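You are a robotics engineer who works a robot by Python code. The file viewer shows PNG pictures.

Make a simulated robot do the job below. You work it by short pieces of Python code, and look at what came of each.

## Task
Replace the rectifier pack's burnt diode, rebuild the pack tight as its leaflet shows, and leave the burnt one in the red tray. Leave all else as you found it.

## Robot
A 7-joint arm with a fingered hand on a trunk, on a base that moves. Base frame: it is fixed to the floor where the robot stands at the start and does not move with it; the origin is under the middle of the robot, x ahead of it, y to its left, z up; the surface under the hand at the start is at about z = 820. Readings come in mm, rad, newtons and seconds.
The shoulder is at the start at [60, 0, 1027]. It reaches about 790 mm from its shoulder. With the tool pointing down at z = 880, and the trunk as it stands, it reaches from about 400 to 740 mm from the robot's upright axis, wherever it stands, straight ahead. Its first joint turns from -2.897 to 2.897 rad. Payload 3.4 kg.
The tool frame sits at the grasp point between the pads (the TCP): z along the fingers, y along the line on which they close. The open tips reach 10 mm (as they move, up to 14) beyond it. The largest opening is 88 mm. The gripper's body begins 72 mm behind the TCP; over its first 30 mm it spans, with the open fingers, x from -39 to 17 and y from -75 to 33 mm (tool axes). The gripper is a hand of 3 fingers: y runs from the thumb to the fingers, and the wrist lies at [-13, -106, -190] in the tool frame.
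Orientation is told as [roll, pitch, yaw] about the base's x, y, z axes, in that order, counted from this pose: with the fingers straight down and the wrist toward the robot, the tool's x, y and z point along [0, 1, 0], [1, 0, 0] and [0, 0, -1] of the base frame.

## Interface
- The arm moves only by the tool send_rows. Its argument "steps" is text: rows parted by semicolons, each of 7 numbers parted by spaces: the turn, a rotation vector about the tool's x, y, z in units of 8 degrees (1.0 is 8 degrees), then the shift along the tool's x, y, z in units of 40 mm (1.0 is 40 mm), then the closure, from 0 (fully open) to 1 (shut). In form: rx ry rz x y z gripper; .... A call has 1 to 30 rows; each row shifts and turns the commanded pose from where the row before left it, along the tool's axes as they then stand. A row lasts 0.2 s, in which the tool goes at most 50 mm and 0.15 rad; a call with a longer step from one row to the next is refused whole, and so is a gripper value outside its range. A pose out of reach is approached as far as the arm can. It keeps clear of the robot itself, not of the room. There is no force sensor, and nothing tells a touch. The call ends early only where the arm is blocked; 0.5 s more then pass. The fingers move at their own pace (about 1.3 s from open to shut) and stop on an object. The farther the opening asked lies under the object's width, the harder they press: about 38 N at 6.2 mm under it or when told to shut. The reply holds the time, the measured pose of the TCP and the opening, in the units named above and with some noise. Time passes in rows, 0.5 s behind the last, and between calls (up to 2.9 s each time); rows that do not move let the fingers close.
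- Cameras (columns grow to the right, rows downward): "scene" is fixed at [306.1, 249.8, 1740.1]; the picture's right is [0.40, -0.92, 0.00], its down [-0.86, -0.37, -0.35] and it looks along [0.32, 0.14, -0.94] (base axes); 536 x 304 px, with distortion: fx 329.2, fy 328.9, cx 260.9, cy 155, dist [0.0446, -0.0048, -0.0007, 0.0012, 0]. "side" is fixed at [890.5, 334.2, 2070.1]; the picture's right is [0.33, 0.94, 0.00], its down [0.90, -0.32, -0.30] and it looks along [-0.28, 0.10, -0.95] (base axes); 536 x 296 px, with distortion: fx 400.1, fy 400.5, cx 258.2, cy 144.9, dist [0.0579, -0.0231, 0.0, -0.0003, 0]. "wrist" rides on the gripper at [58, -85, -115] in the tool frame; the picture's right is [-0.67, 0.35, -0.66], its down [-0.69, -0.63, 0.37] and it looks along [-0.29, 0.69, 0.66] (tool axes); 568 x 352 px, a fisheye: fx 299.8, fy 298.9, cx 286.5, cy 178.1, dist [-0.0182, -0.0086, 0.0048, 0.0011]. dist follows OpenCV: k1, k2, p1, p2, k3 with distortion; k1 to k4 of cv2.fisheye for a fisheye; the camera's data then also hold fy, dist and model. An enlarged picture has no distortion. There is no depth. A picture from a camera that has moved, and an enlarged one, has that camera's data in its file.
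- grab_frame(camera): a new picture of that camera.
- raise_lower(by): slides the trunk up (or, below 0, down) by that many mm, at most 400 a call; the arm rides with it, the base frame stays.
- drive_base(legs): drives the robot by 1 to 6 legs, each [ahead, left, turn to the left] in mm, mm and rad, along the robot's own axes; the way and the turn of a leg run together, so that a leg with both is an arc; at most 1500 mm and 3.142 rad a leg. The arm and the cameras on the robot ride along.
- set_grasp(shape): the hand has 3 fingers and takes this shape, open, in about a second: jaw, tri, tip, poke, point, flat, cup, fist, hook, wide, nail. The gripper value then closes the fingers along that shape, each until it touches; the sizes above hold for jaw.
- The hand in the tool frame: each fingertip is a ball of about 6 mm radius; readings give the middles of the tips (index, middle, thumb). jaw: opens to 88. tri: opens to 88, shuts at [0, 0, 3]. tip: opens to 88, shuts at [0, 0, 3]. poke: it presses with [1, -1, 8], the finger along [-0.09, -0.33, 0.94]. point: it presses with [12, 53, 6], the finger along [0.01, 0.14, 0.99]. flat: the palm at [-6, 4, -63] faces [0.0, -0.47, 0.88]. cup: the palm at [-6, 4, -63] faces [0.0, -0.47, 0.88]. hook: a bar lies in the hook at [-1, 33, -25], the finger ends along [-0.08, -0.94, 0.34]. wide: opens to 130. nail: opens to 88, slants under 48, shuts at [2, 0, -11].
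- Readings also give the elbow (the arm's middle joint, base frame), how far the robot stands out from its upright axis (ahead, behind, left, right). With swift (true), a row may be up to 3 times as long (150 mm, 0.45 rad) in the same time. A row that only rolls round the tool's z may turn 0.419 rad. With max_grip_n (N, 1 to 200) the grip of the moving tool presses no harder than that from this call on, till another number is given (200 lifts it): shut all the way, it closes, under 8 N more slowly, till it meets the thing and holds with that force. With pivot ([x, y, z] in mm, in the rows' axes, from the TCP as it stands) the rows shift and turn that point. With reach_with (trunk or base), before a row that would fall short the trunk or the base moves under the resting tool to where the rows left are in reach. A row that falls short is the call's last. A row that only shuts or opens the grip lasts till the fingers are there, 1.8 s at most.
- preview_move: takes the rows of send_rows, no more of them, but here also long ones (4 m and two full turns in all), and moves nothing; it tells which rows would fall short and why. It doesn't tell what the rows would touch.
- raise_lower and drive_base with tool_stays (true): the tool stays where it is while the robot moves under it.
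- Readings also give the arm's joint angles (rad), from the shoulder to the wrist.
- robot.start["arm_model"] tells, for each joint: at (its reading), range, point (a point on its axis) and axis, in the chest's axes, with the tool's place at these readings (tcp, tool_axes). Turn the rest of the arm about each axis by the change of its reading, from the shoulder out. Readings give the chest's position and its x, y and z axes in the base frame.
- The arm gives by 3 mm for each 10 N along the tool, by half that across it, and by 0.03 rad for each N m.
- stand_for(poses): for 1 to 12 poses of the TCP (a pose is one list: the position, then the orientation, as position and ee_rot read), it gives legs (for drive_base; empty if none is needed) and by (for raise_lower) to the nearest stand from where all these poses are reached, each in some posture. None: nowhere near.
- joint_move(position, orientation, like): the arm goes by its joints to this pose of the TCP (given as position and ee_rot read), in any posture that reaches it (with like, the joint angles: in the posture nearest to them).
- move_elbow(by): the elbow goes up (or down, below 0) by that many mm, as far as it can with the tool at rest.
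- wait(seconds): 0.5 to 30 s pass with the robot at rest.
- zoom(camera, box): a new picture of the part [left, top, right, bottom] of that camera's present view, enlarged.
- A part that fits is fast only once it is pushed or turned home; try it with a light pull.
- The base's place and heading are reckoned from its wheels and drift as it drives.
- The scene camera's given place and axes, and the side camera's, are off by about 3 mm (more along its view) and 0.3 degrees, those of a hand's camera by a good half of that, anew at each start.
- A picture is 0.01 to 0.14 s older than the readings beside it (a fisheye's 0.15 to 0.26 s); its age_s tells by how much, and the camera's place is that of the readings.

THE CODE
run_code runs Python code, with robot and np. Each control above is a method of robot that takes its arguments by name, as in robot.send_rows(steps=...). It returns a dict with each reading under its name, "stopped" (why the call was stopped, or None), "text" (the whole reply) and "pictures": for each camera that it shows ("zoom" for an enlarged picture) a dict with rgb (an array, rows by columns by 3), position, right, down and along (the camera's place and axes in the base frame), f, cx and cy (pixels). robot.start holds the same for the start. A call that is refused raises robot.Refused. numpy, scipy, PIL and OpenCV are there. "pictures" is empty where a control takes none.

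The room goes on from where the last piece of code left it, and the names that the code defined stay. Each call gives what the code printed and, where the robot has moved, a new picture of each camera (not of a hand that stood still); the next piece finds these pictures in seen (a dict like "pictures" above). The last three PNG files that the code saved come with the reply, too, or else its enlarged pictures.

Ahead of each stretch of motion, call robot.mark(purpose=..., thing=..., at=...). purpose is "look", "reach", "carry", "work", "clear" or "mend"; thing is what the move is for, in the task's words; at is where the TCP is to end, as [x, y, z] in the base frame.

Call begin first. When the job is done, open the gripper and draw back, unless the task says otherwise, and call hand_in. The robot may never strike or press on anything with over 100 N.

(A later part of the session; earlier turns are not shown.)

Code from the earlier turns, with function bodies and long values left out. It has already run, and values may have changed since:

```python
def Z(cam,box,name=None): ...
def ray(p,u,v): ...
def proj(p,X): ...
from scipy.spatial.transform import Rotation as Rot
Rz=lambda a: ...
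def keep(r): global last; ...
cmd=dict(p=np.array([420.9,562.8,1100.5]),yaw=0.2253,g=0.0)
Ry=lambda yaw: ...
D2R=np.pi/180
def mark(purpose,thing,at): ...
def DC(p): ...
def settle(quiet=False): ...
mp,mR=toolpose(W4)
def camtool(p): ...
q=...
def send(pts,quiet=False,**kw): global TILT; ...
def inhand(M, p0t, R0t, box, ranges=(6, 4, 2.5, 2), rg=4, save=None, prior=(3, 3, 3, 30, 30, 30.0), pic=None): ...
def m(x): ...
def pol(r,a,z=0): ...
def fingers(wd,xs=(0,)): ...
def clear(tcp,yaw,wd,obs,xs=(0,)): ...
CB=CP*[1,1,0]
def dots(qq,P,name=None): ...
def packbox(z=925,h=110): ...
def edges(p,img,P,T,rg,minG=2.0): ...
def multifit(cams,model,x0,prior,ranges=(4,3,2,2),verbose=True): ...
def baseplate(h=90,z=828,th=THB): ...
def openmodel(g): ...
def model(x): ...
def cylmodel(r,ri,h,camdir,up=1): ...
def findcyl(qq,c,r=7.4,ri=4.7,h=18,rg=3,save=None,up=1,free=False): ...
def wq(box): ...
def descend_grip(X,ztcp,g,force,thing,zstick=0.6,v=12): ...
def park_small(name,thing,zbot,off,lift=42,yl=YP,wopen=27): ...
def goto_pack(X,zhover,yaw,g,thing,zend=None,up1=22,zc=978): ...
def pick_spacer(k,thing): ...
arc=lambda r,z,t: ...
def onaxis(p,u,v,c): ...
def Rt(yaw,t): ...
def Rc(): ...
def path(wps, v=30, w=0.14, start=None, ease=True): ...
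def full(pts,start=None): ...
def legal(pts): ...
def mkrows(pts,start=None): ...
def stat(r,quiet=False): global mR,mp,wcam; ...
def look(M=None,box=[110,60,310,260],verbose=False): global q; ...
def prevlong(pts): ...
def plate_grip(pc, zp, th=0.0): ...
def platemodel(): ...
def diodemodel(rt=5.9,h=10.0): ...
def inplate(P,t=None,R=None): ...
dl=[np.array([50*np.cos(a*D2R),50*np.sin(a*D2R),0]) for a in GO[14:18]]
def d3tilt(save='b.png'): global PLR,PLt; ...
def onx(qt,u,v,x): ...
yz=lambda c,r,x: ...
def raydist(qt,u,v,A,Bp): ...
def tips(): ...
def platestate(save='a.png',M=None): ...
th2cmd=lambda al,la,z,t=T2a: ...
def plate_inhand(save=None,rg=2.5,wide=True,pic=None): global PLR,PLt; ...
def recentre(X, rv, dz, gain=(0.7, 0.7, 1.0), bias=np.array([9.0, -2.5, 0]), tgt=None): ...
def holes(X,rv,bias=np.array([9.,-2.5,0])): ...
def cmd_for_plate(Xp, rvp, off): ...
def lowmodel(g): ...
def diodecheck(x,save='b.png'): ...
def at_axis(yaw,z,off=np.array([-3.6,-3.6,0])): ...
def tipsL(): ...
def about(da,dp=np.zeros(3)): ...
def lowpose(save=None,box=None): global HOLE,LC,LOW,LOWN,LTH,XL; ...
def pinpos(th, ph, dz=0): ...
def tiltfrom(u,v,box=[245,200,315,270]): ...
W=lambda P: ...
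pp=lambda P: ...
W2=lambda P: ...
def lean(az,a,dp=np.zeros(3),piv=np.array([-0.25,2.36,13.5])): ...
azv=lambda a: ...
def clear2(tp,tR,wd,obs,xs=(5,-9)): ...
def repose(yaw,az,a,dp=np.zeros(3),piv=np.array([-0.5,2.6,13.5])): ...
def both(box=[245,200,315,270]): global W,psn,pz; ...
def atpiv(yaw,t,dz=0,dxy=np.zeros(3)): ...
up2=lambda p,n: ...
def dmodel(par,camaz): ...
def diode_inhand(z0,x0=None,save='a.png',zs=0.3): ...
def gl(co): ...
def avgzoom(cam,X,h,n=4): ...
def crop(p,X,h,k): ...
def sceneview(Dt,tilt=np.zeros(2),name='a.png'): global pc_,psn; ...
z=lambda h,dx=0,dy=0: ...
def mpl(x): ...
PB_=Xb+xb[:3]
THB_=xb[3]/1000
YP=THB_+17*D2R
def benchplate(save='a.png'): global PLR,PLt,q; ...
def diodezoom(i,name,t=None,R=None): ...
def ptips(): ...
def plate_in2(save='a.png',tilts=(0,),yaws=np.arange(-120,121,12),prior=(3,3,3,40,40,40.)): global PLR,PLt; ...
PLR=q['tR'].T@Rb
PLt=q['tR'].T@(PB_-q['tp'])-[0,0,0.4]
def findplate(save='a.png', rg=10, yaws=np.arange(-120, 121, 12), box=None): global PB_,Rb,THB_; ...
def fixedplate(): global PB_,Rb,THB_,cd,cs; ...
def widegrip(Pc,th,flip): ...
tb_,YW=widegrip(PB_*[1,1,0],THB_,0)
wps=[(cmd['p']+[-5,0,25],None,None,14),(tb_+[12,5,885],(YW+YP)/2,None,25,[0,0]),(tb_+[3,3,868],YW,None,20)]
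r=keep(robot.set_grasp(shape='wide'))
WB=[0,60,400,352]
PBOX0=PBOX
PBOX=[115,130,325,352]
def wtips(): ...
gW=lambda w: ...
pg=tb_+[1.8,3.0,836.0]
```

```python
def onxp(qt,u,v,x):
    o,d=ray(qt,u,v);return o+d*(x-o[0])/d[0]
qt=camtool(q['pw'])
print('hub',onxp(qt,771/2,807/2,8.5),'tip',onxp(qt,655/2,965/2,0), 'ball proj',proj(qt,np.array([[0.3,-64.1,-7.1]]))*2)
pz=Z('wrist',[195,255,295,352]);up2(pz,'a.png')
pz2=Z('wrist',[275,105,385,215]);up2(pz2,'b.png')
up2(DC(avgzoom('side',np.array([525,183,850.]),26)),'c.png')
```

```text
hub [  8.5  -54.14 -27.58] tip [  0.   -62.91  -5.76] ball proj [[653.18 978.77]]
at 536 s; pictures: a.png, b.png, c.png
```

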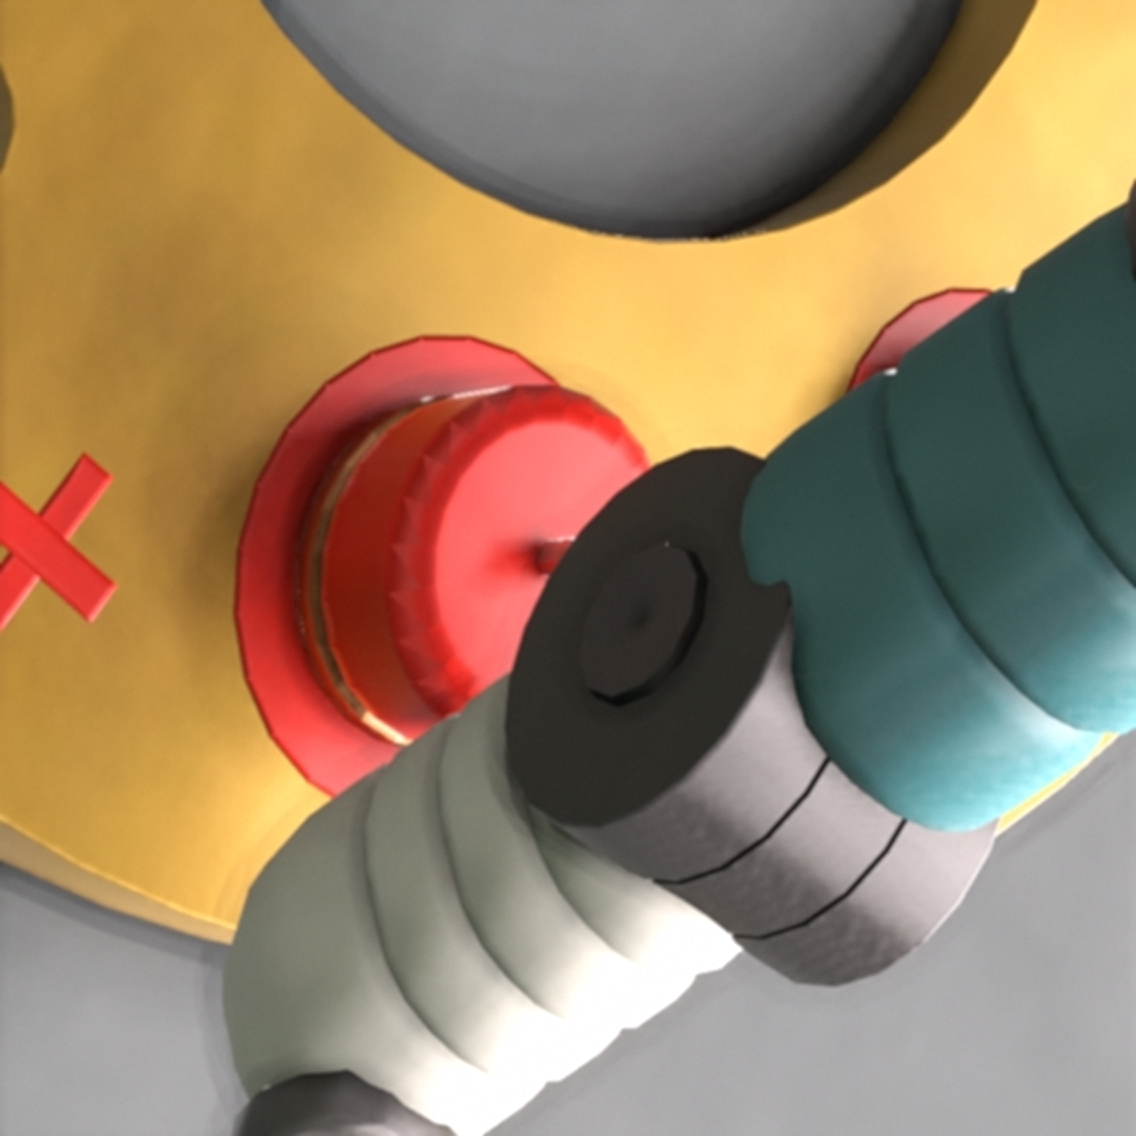

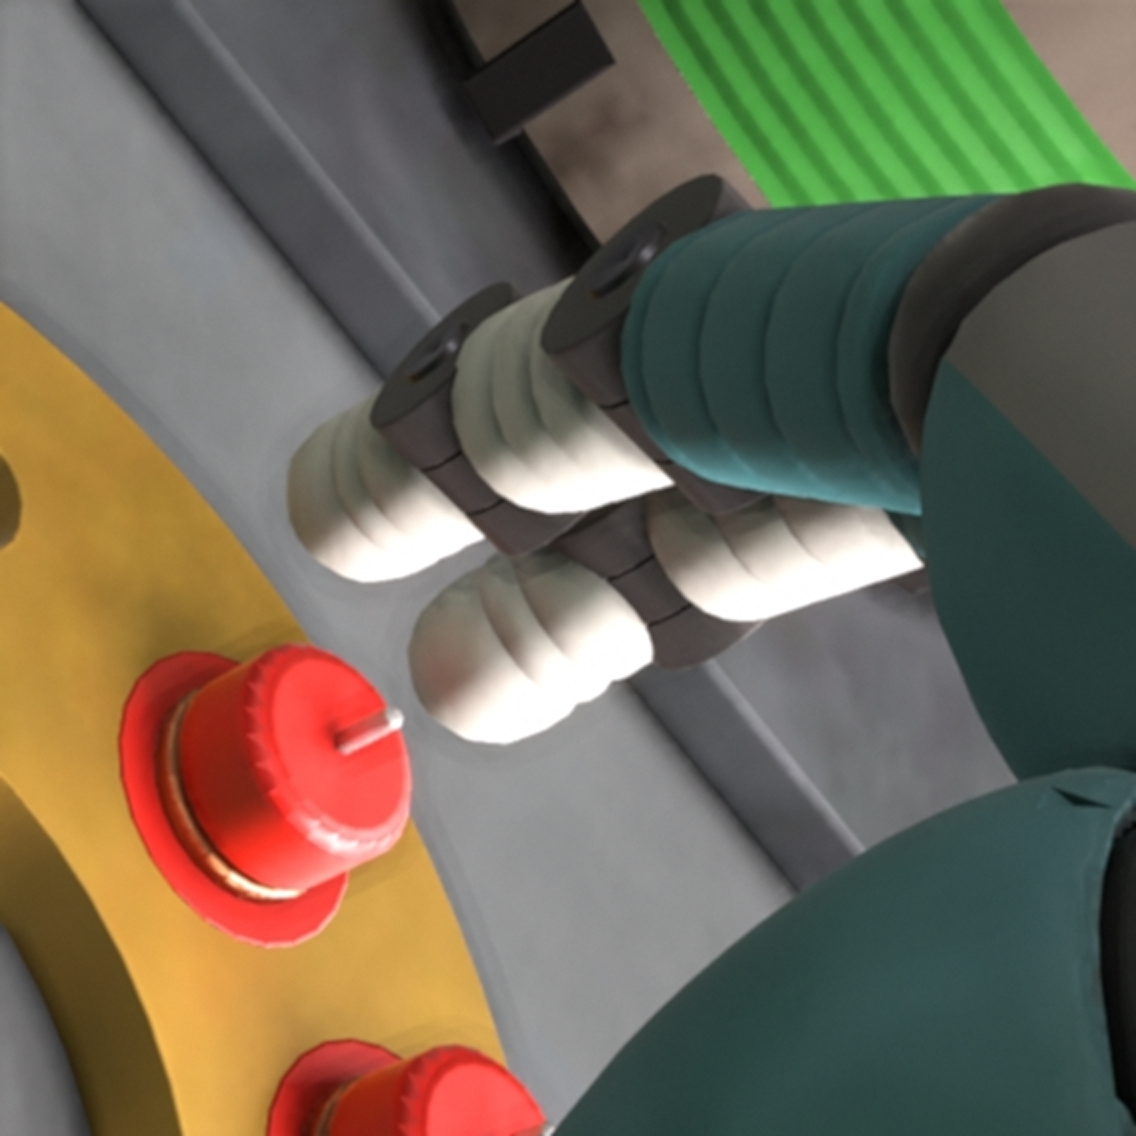

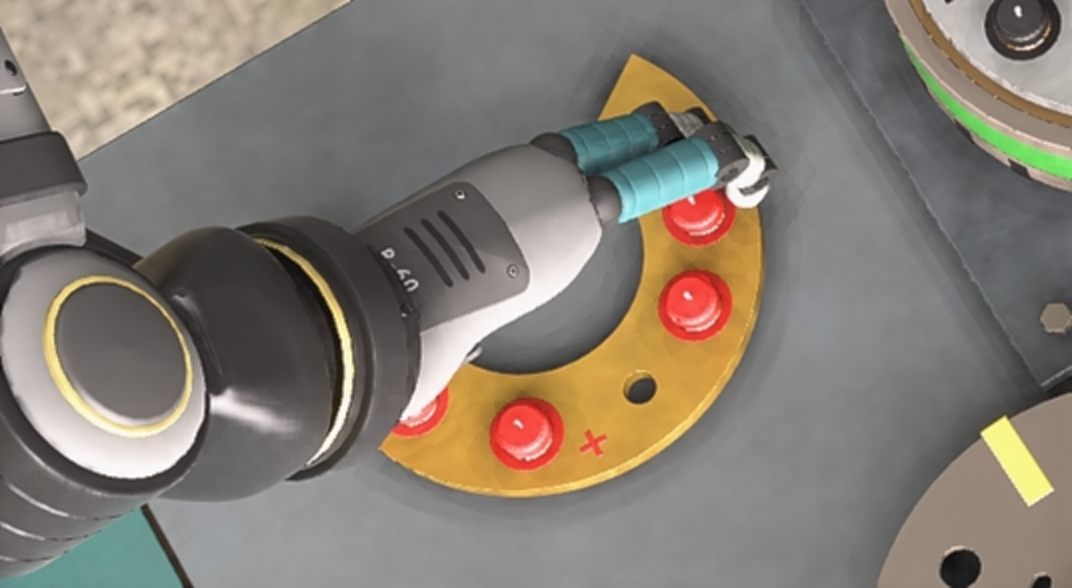

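```python
YP=THB_+15.7*D2R;TPk=np.array([-0.04,0.0]);PIN=np.array([1.8,-62.3,1.0])
tpk=PB_*[1,1,0]-Rt(YP,TPk)@PIN*[1,1,0];ck=tpk+[3.0,2.8,0];print(tpk,ck)
wps=[(cmd['p']+[0,0,22],None,None,14),((cmd['p']+ck)*[.5,.5,0]+[0,0,875],(YW+YP)/2,gW(80),25),(ck+[0,0,866],YP,gW(61),20,TPk),(ck+[0,0,842],None,None,12)]
pts=path(wps,w=0.12);print(len(pts),prevlong(pts))
mark('mend','upper plate',ck+[0,0,827])
send(pts,max_grip_n=9);settle()
PBOX=PBOX0
benchplate();ptips()
pz=Z('wrist',[225,170,335,320]);up2(pz,'b.png');qt=camtool(pz)
```

```text
[570.56 194.16   0.  ] [573.56 196.96   0.  ]
18 every row is in reach
t 540.2 cmd [573.56 196.96 842.  ] 14.9 [-2.3  0. ] err [-2.16 -3.38  0.12] mrad [6.5 1.6 4. ] w 62.8 [[5.5, 35.6, 4.1], [-9.0, 36.6, 3.2], [0.0, -36.7, 2.7]] q [ 1.41  0.75  0.96  1.93 -0.59  0.22 -0.26] trunk 90.0
t 540.7 cmd [573.56 196.96 842.  ] 14.9 [-2.3  0. ] err [-2.18 -3.43  0.22] mrad [5.8 1.8 4.2] w 63.0 [[5.5, 35.6, 4.1], [-9.0, 36.6, 3.2], [0.0, -36.7, 2.7]] q [ 1.41  0.75  0.96  1.93 -0.59  0.22 -0.26] trunk 90.0
true-cmd [-2.81 -2.69 -0.57] read-cmd [-2.18 -3.43  0.22] mrad [-6.27  6.14  7.6 ] n 207 centre in tool [  2.28 -62.8   11.12]
idx r 98.2 az 18.0 z 10.2 | mid r 99.7 az 9.7 z 11.2 | thumb r 25.9 az 11.2 z 9.3 |
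at 541 s; pictures: scene, wrist, side, a.png, b.png
```

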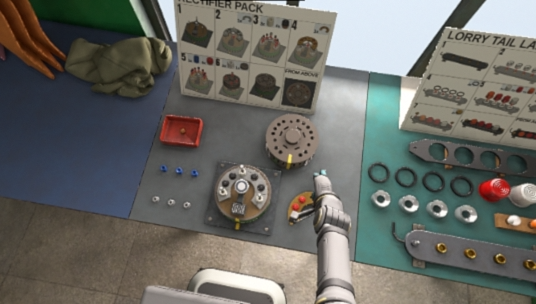

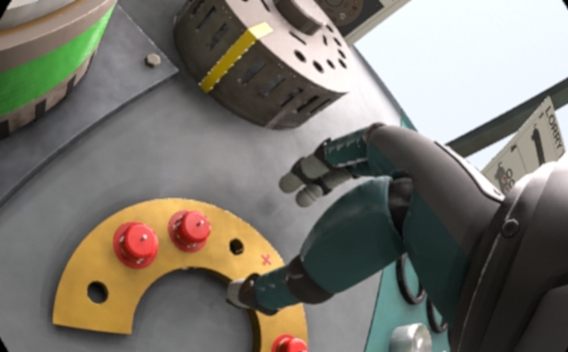

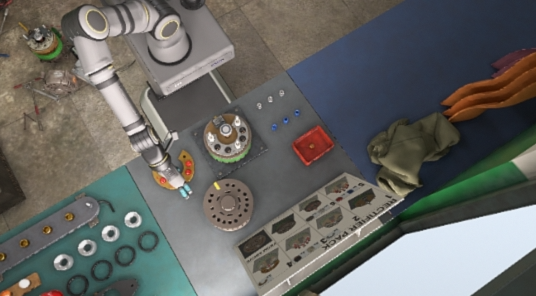

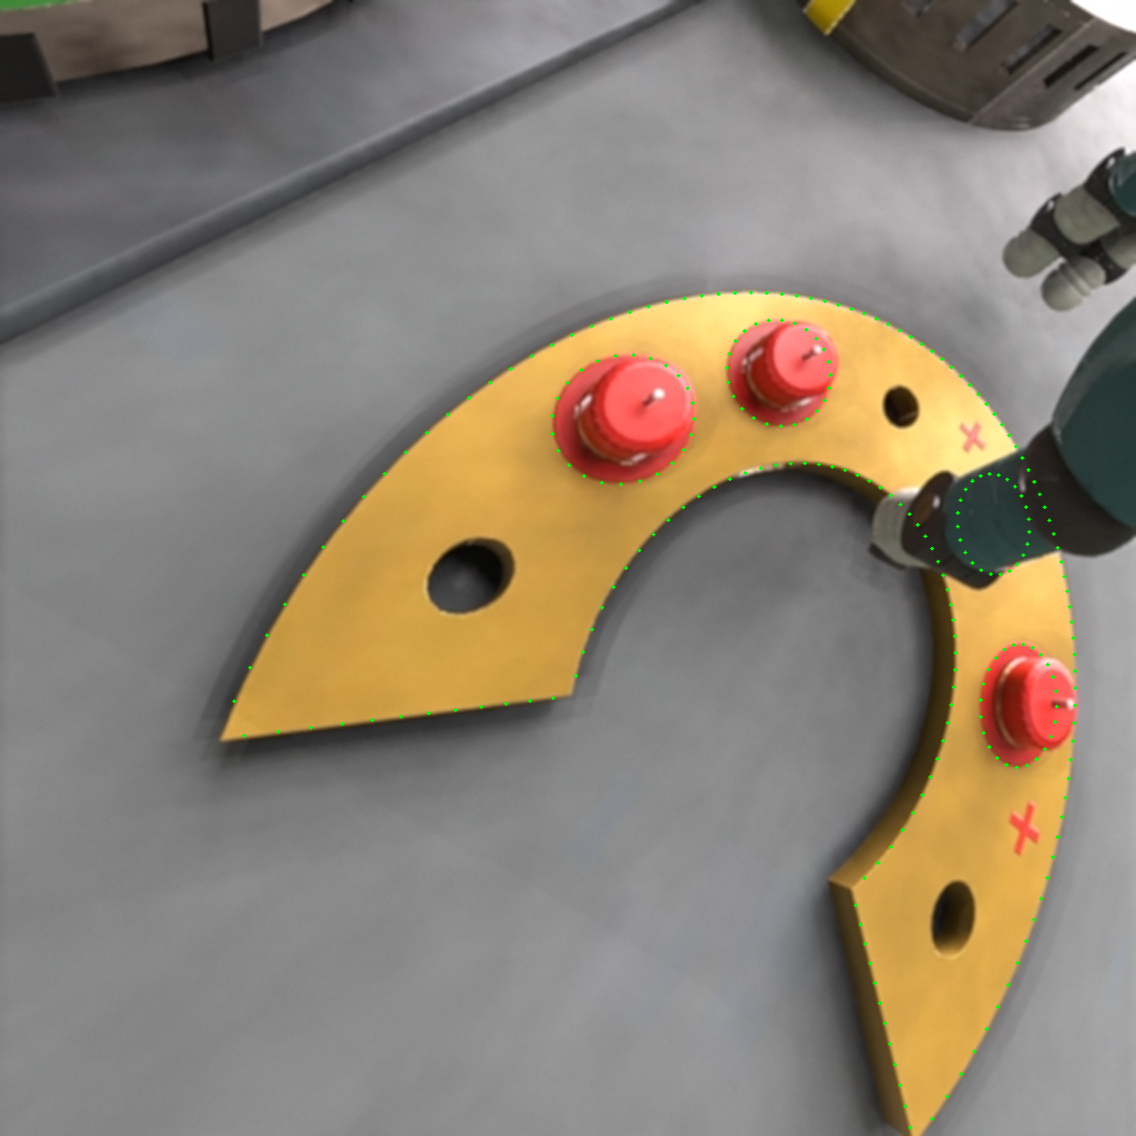

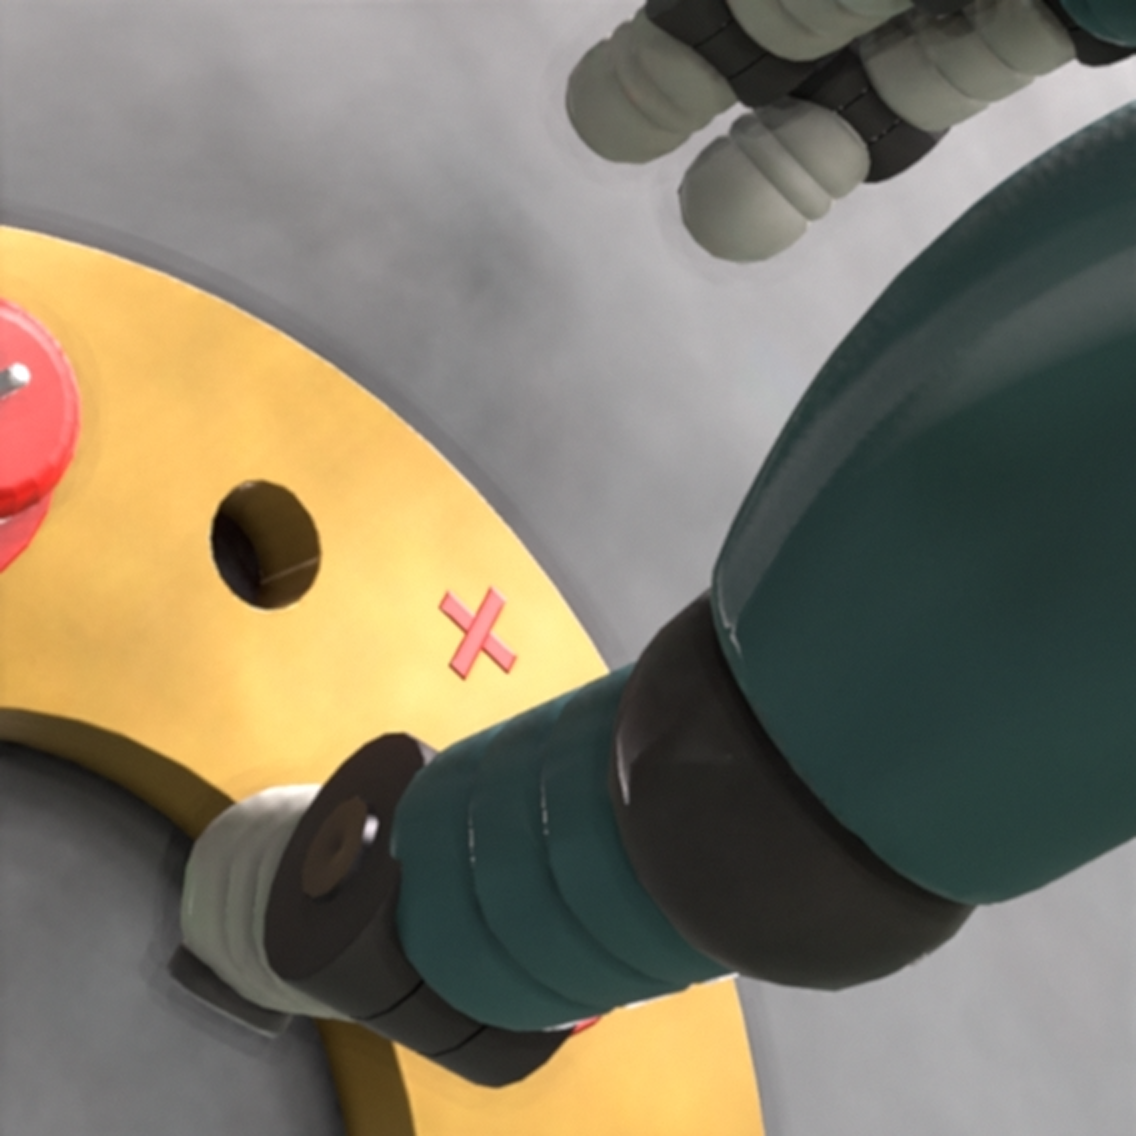

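```python
print('hub',onxp(qt,337/2,846/2,8.5))
pg=cmd['p']+Ry(YP)@np.array([0.3,-0.2,0]);pg[2]=827.0
send(path([(pg+[0,0,5],None,None,6),(pg,None,None,2.5)]),max_grip_n=9);settle()
benchplate();ptips()
pz=Z('wrist',[225,170,335,320]);up2(pz,'b.png')
```

```text
hub [  8.5  -40.91 -17.07]
t 542.0 cmd [573.29 197.2  827.  ] 14.9 [-2.3  0. ] err [-1.84 -2.55  3.52] mrad [3.6 5.6 6.8] w 62.3 [[5.5, 35.6, 4.1], [-9.0, 36.6, 3.2], [-0.4, -38.6, 2.3]] q [ 1.38  0.77  0.92  1.93 -0.6   0.2  -0.25] trunk 90.0
t 542.5 cmd [573.29 197.2  827.  ] 14.9 [-2.3  0. ] err [-1.82 -2.51  3.39] mrad [3.1 7.  6.6] w 61.9 [[5.5, 35.6, 4.1], [-9.0, 36.6, 3.2], [-0.4, -38.6, 2.3]] q [ 1.38  0.76  0.92  1.93 -0.6   0.2  -0.25] trunk 90.0
true-cmd [-2.9  -2.23  3.42] read-cmd [-1.82 -2.51  3.39] mrad [-7.66 12.47  7.38] n 197 centre in tool [  1.45 -62.28   0.52]
idx r 98.0 az 18.5 z -1.1 | mid r 99.5 az 10.1 z -0.1 | thumb r 23.8 az 11.7 z -1.2 |
at 543 s; pictures: scene, wrist, side, a.png, b.png
```

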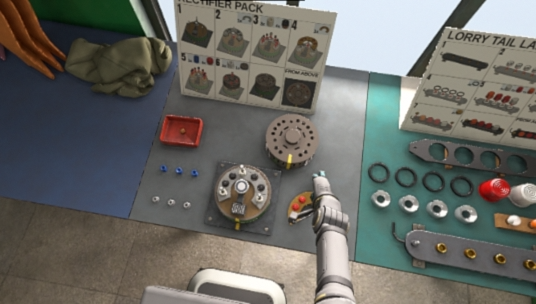

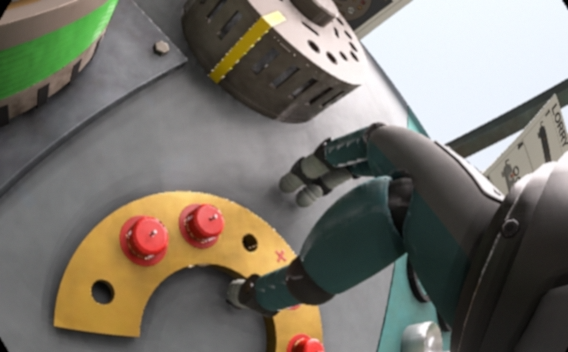

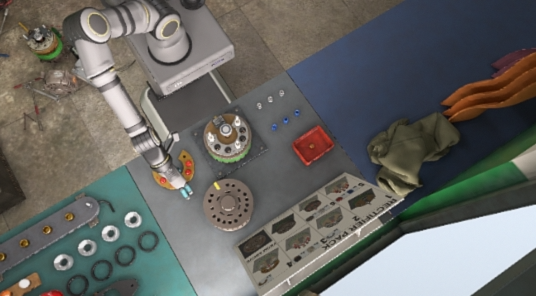

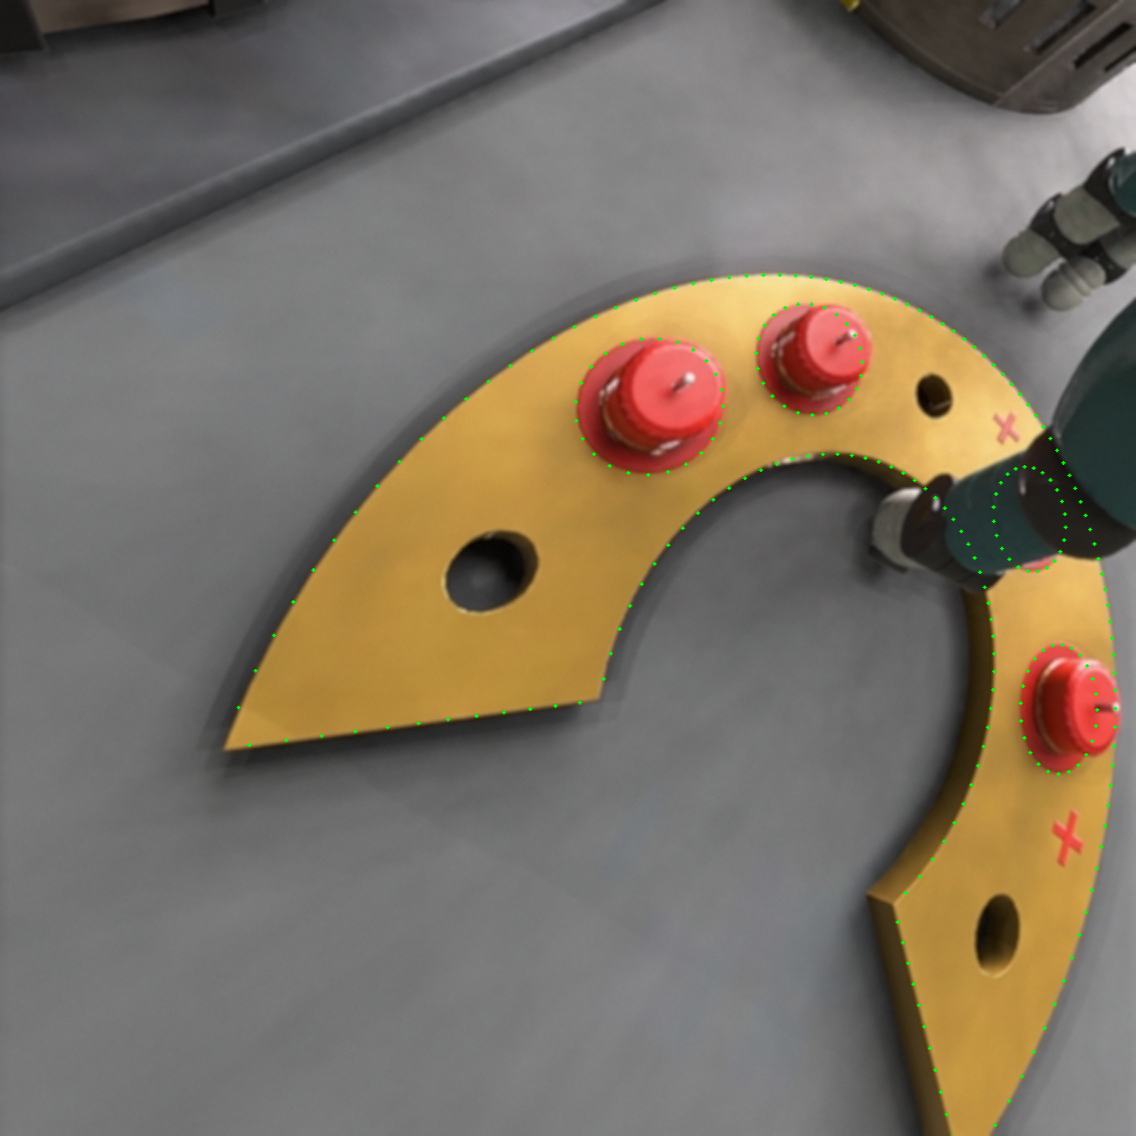

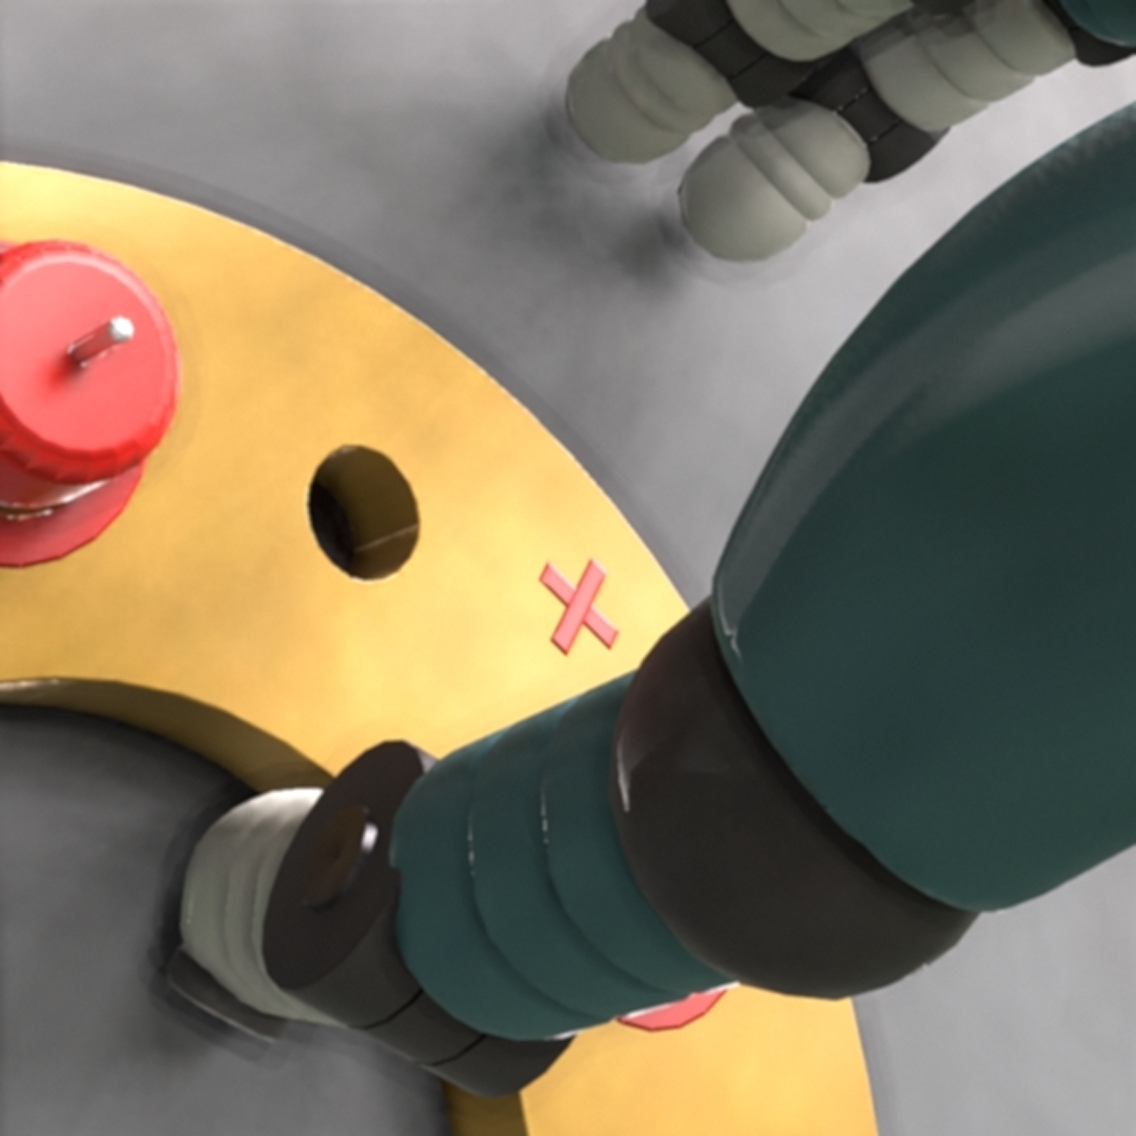

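```python
send([(cmd['p'],cmd['yaw'],1.0)],max_grip_n=9);settle()
plate_in2(yaws=np.arange(-72,73,12));ptips();print(Rot.from_matrix(mR@PLR).as_rotvec()*1000,mp+mR@PLt)
pz=Z('wrist',[225,170,335,320]);up2(pz,'b.png')
```

```text
t 545.1 cmd [573.29 197.2  827.  ] 14.9 [-2.3  0. ] err [-2.35 -2.58  3.04] mrad [3.6 6.4 6.4] w 24.9 [[5.4, 4.4, 3.7], [-9.8, 4.7, 1.5], [-0.3, -36.2, 1.4]] q [ 1.38  0.77  0.92  1.93 -0.6   0.2  -0.25] trunk 90.0
t 545.6 cmd [573.29 197.2  827.  ] 14.9 [-2.3  0. ] err [-3.3  -1.54  3.63] mrad [3.4 7.6 6. ] w 20.3 [[6.7, 3.8, 4.2], [-9.5, 3.3, 3.1], [-0.3, -36.2, 1.4]] q [ 1.38  0.76  0.92  1.93 -0.6   0.19 -0.25] trunk 90.0
inl [np.int64(196), np.int64(194), np.int64(197), np.int64(196)] PLt [  1.23 -64.13   0.16]
idx r 68.2 az 20.0 z -2.3 | mid r 68.3 az 6.4 z -1.1 | thumb r 28.0 az 12.3 z -0.5 | 
[10.41 -4.71 -2.22] [507.84 179.97 828.32]
at 546 s; pictures: scene, wrist, side, a.png, b.png
```

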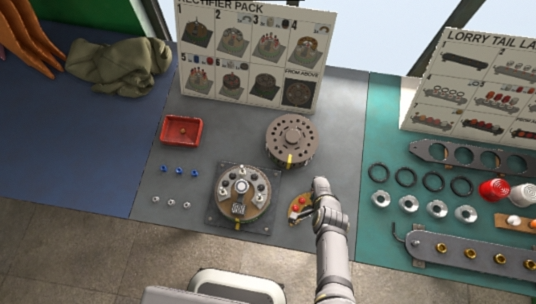

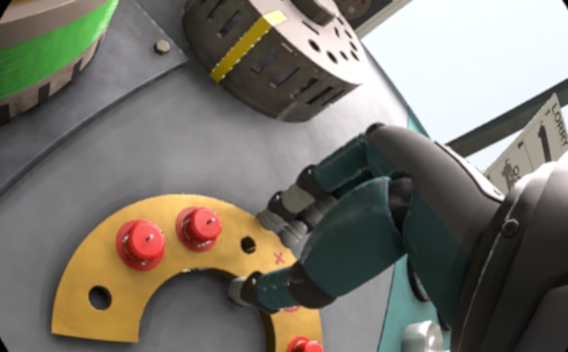

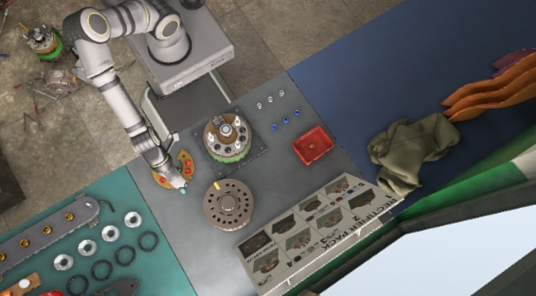

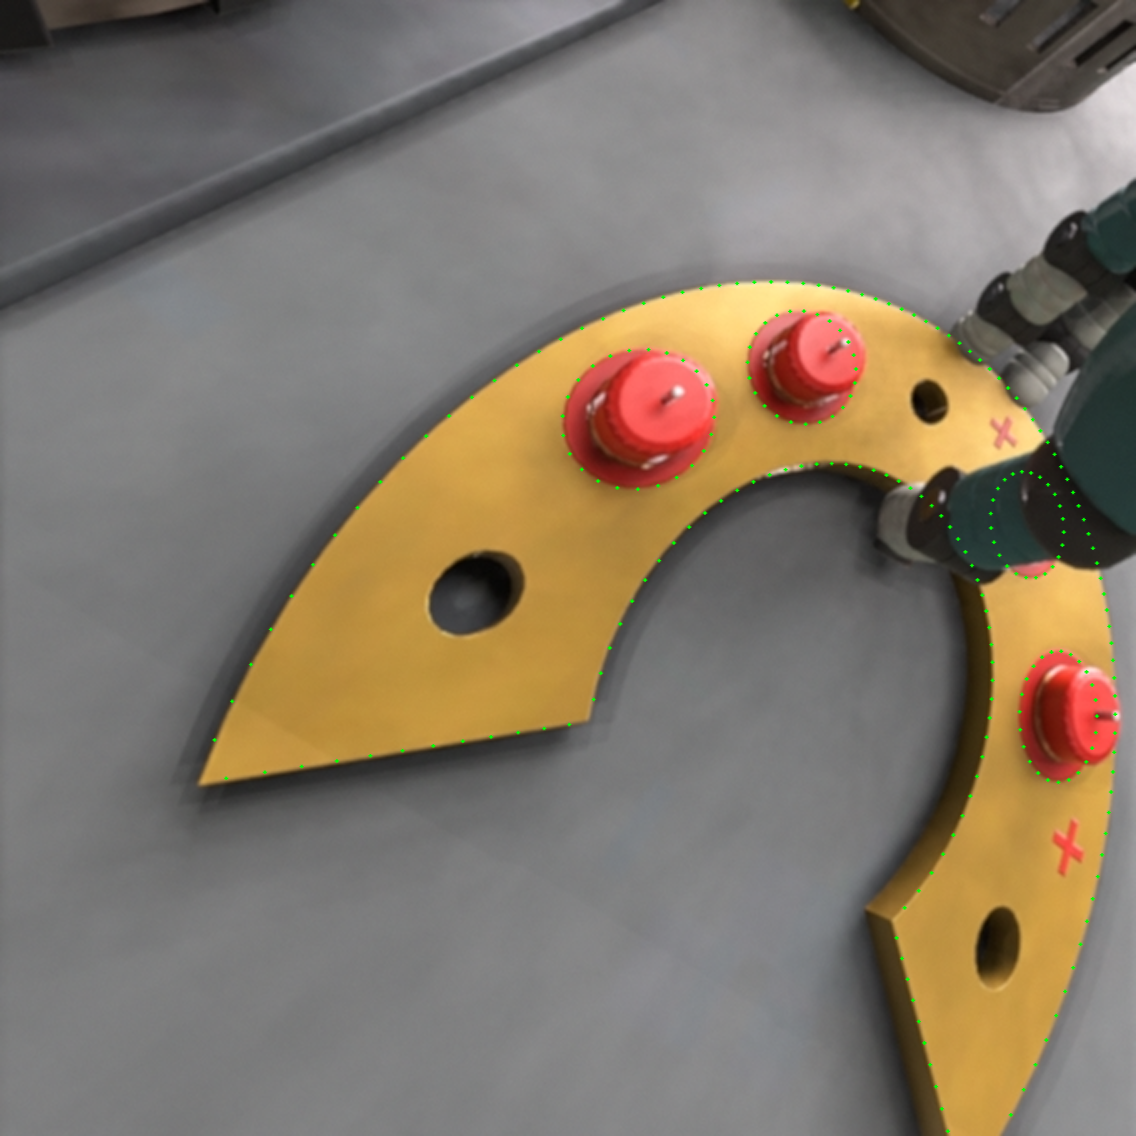

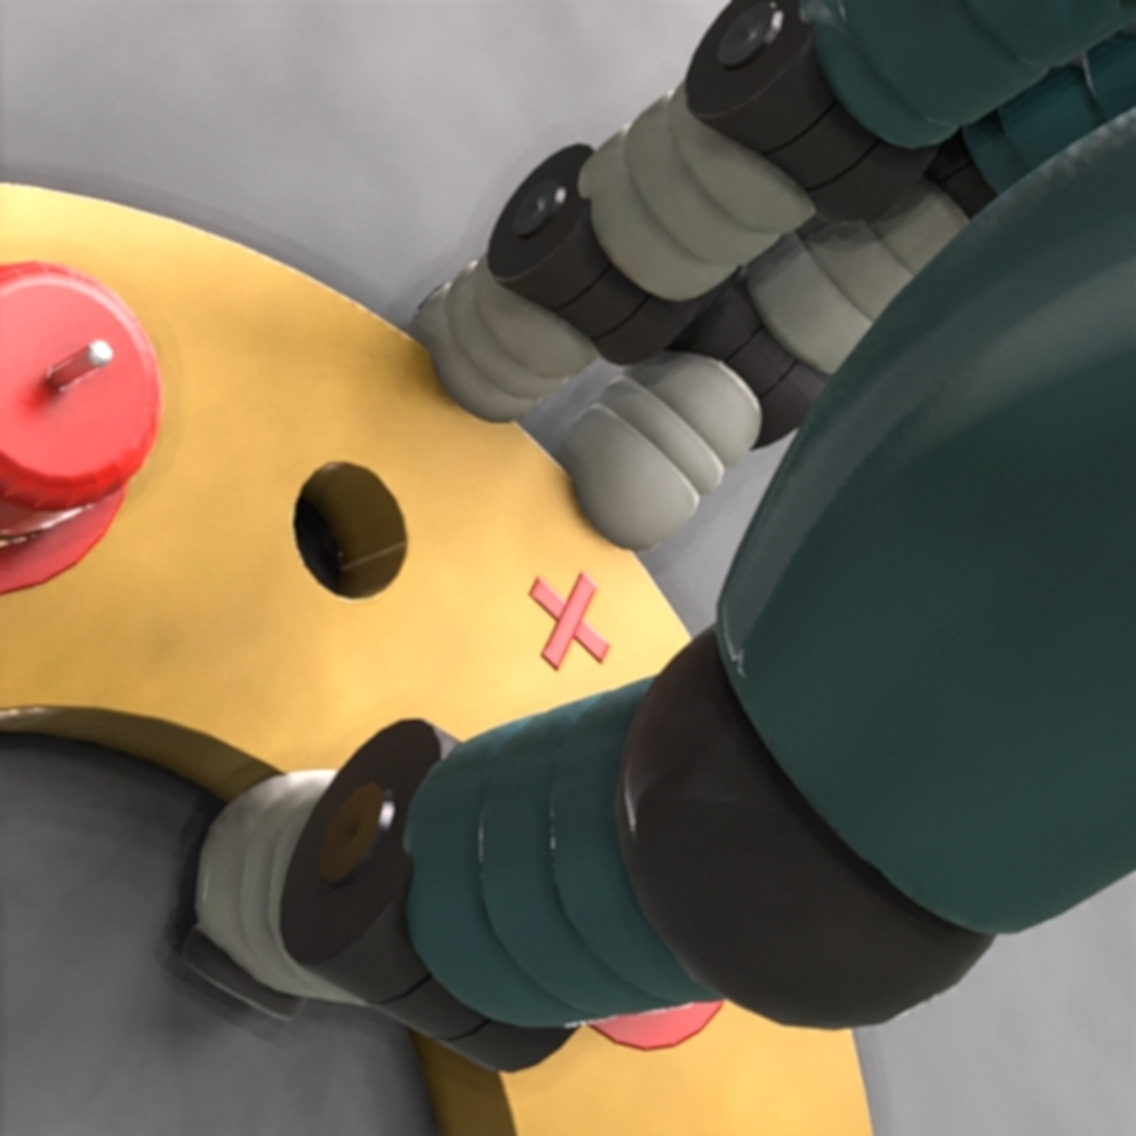

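```python
p0=cmd['p'].copy()
send(path([(p0+[0,0,5.5],None,None)],v=1.2),max_grip_n=9);settle()
plate_in2(tilts=(-40,-20,0,20,40),yaws=np.arange(-40,41,20));ptips();print(Rot.from_matrix(mR@PLR).as_rotvec()*1000,mp+mR@PLt)
pz=Z('wrist',[225,170,335,320]);up2(pz,'b.png')
```

```text
t 547.4 cmd [573.29 197.2  832.5 ] 14.9 [-2.3  0. ] err [-2.24 -1.97  0.26] mrad [4.  2.1 4. ] w 20.6 [[6.7, 3.8, 4.2], [-9.8, 5.1, 2.6], [-1.0, -36.4, 2.6]] q [ 1.39  0.76  0.93  1.94 -0.6   0.19 -0.26] trunk 90.0
t 547.9 cmd [573.29 197.2  832.5 ] 14.9 [-2.3  0. ] err [-2.09 -1.98  0.31] mrad [3.9 1.6 4. ] w 20.6 [[6.7, 3.8, 4.2], [-9.8, 5.1, 2.6], [-1.0, -36.4, 2.6]] q [ 1.39  0.76  0.93  1.94 -0.6   0.19 -0.26] trunk 90.0
inl [np.int64(195), np.int64(191), np.int64(193), np.int64(194)] PLt [  1.1  -63.79   1.3 ]
idx r 67.9 az 19.9 z -1.8 | mid r 69.8 az 6.1 z -0.2 | thumb r 27.5 az 10.7 z -0.9 | 
[ 13.5  -20.81   0.67] [509.44 179.64 828.99]
at 548 s; pictures: scene, wrist, side, a.png, b.png
```

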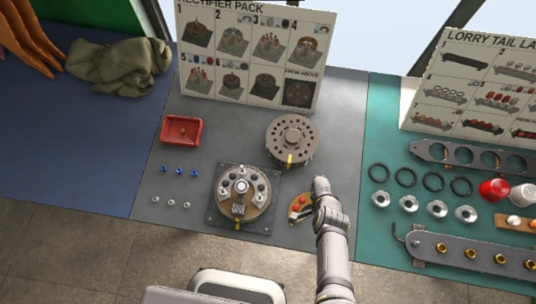

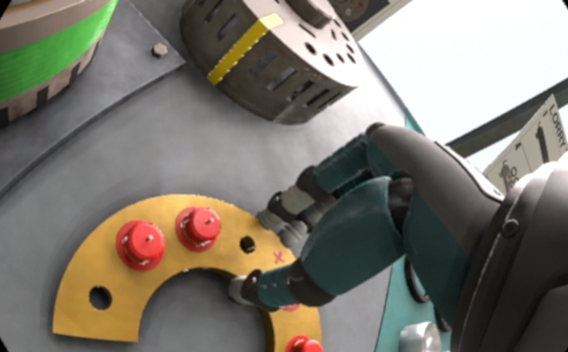

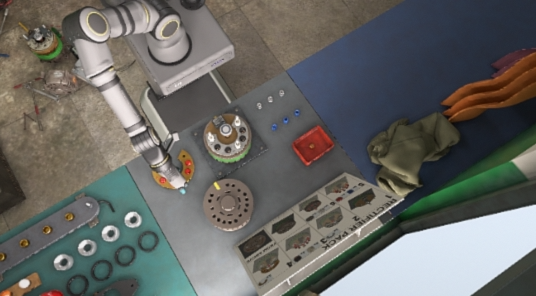

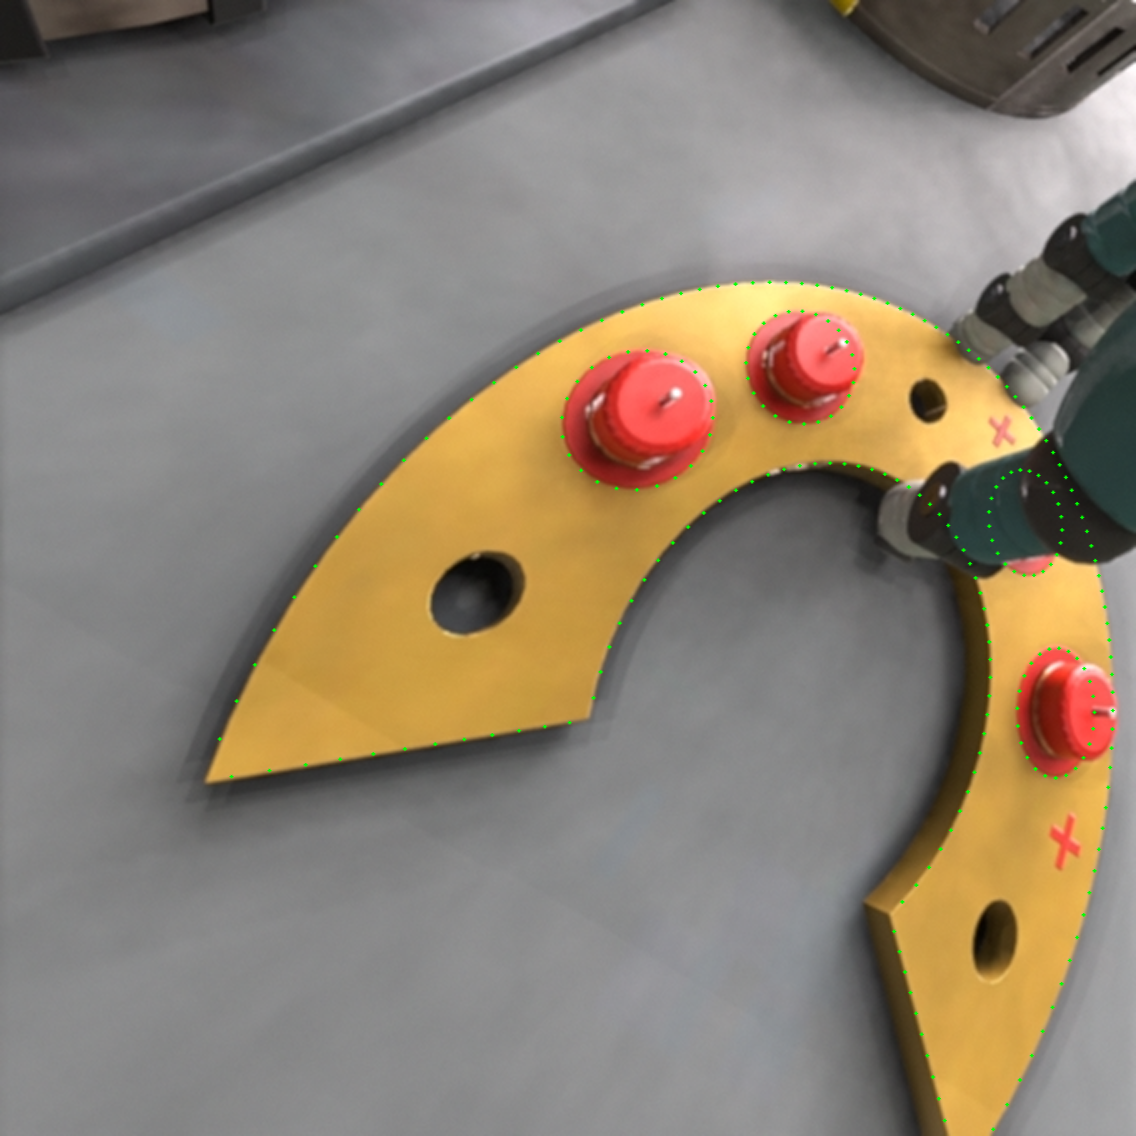

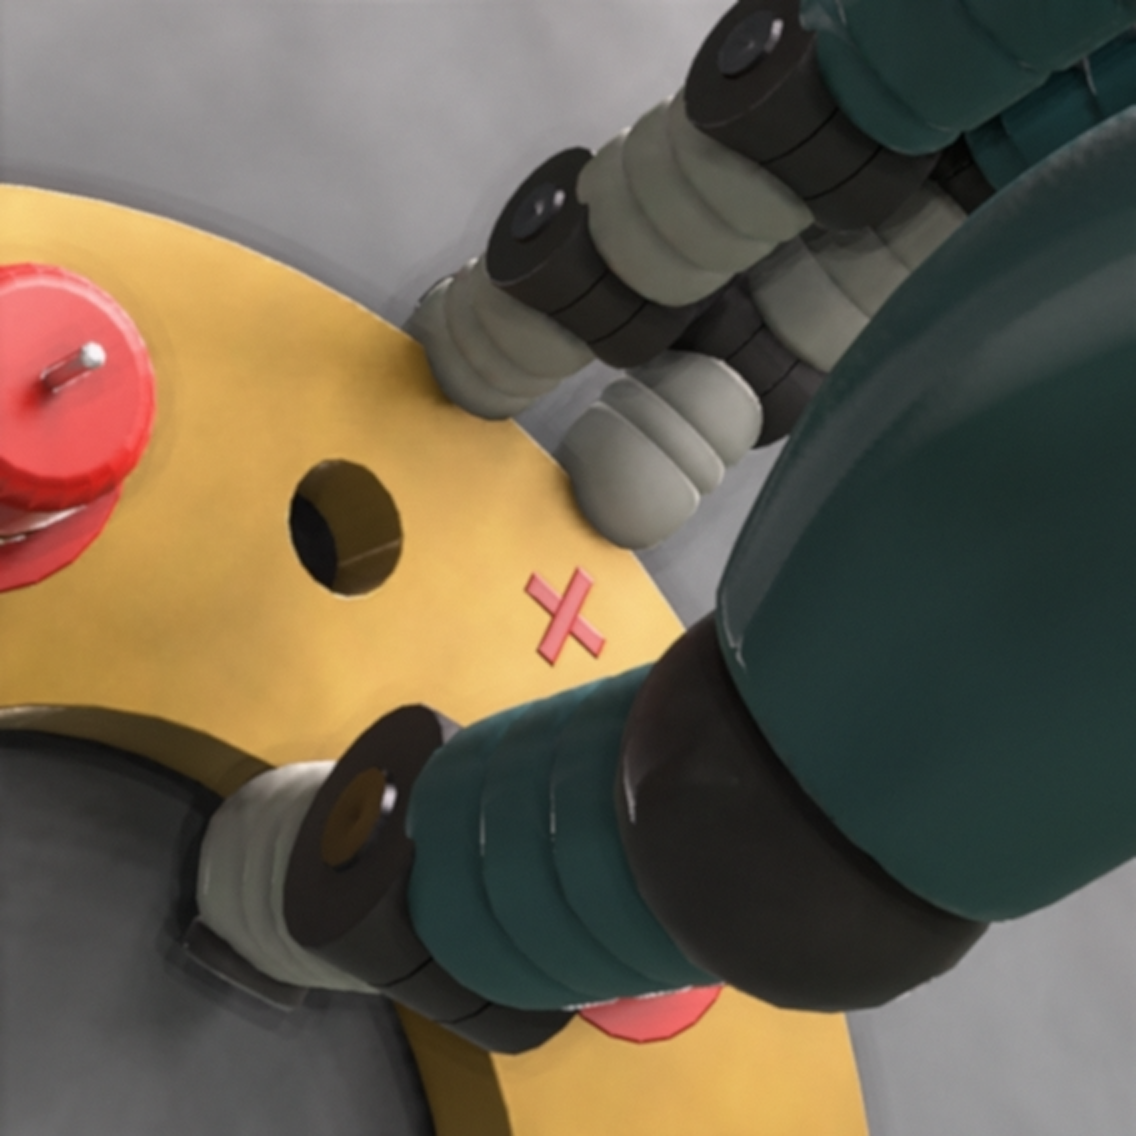

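```python
p0=cmd['p'].copy()
send(path([(p0+[0,0,6.0],None,None)],v=1.5),max_grip_n=9);settle()
plate_in2(tilts=(-40,-20,0,20,40),yaws=np.arange(-40,41,20));ptips();print(Rot.from_matrix(mR@PLR).as_rotvec()*1000,mp+mR@PLt)
pz=Z('wrist',[225,170,335,320]);up2(pz,'b.png')
```

```text
t 549.3 cmd [573.29 197.2  838.5 ] 14.9 [-2.3  0. ] err [-3.26 -2.63 -0.11] mrad [5.2 1.4 4.1] w 20.7 [[7.6, 4.3, 4.4], [-9.8, 5.1, 2.6], [1.1, -35.7, 3.6]] q [ 1.41  0.75  0.96  1.94 -0.59  0.21 -0.26] trunk 90.0
t 549.8 cmd [573.29 197.2  838.5 ] 14.9 [-2.3  0. ] err [-3.23 -2.61 -0.09] mrad [5.1 1.2 4.3] w 20.7 [[7.6, 4.3, 4.4], [-9.8, 5.1, 2.6], [1.1, -35.7, 3.6]] q [ 1.41  0.75  0.96  1.94 -0.59  0.21 -0.26] trunk 90.0
inl [np.int64(195), np.int64(195), np.int64(196), np.int64(195)] PLt [  1.81 -64.11   1.89]
idx r 68.7 az 19.6 z -2.3 | mid r 70.2 az 5.3 z -0.3 | thumb r 28.4 az 13.3 z -1.6 | 
[ 25.51 -30.11   7.16] [507.83 179.59 833.96]
at 550 s; pictures: scene, wrist, side, a.png, b.png
```

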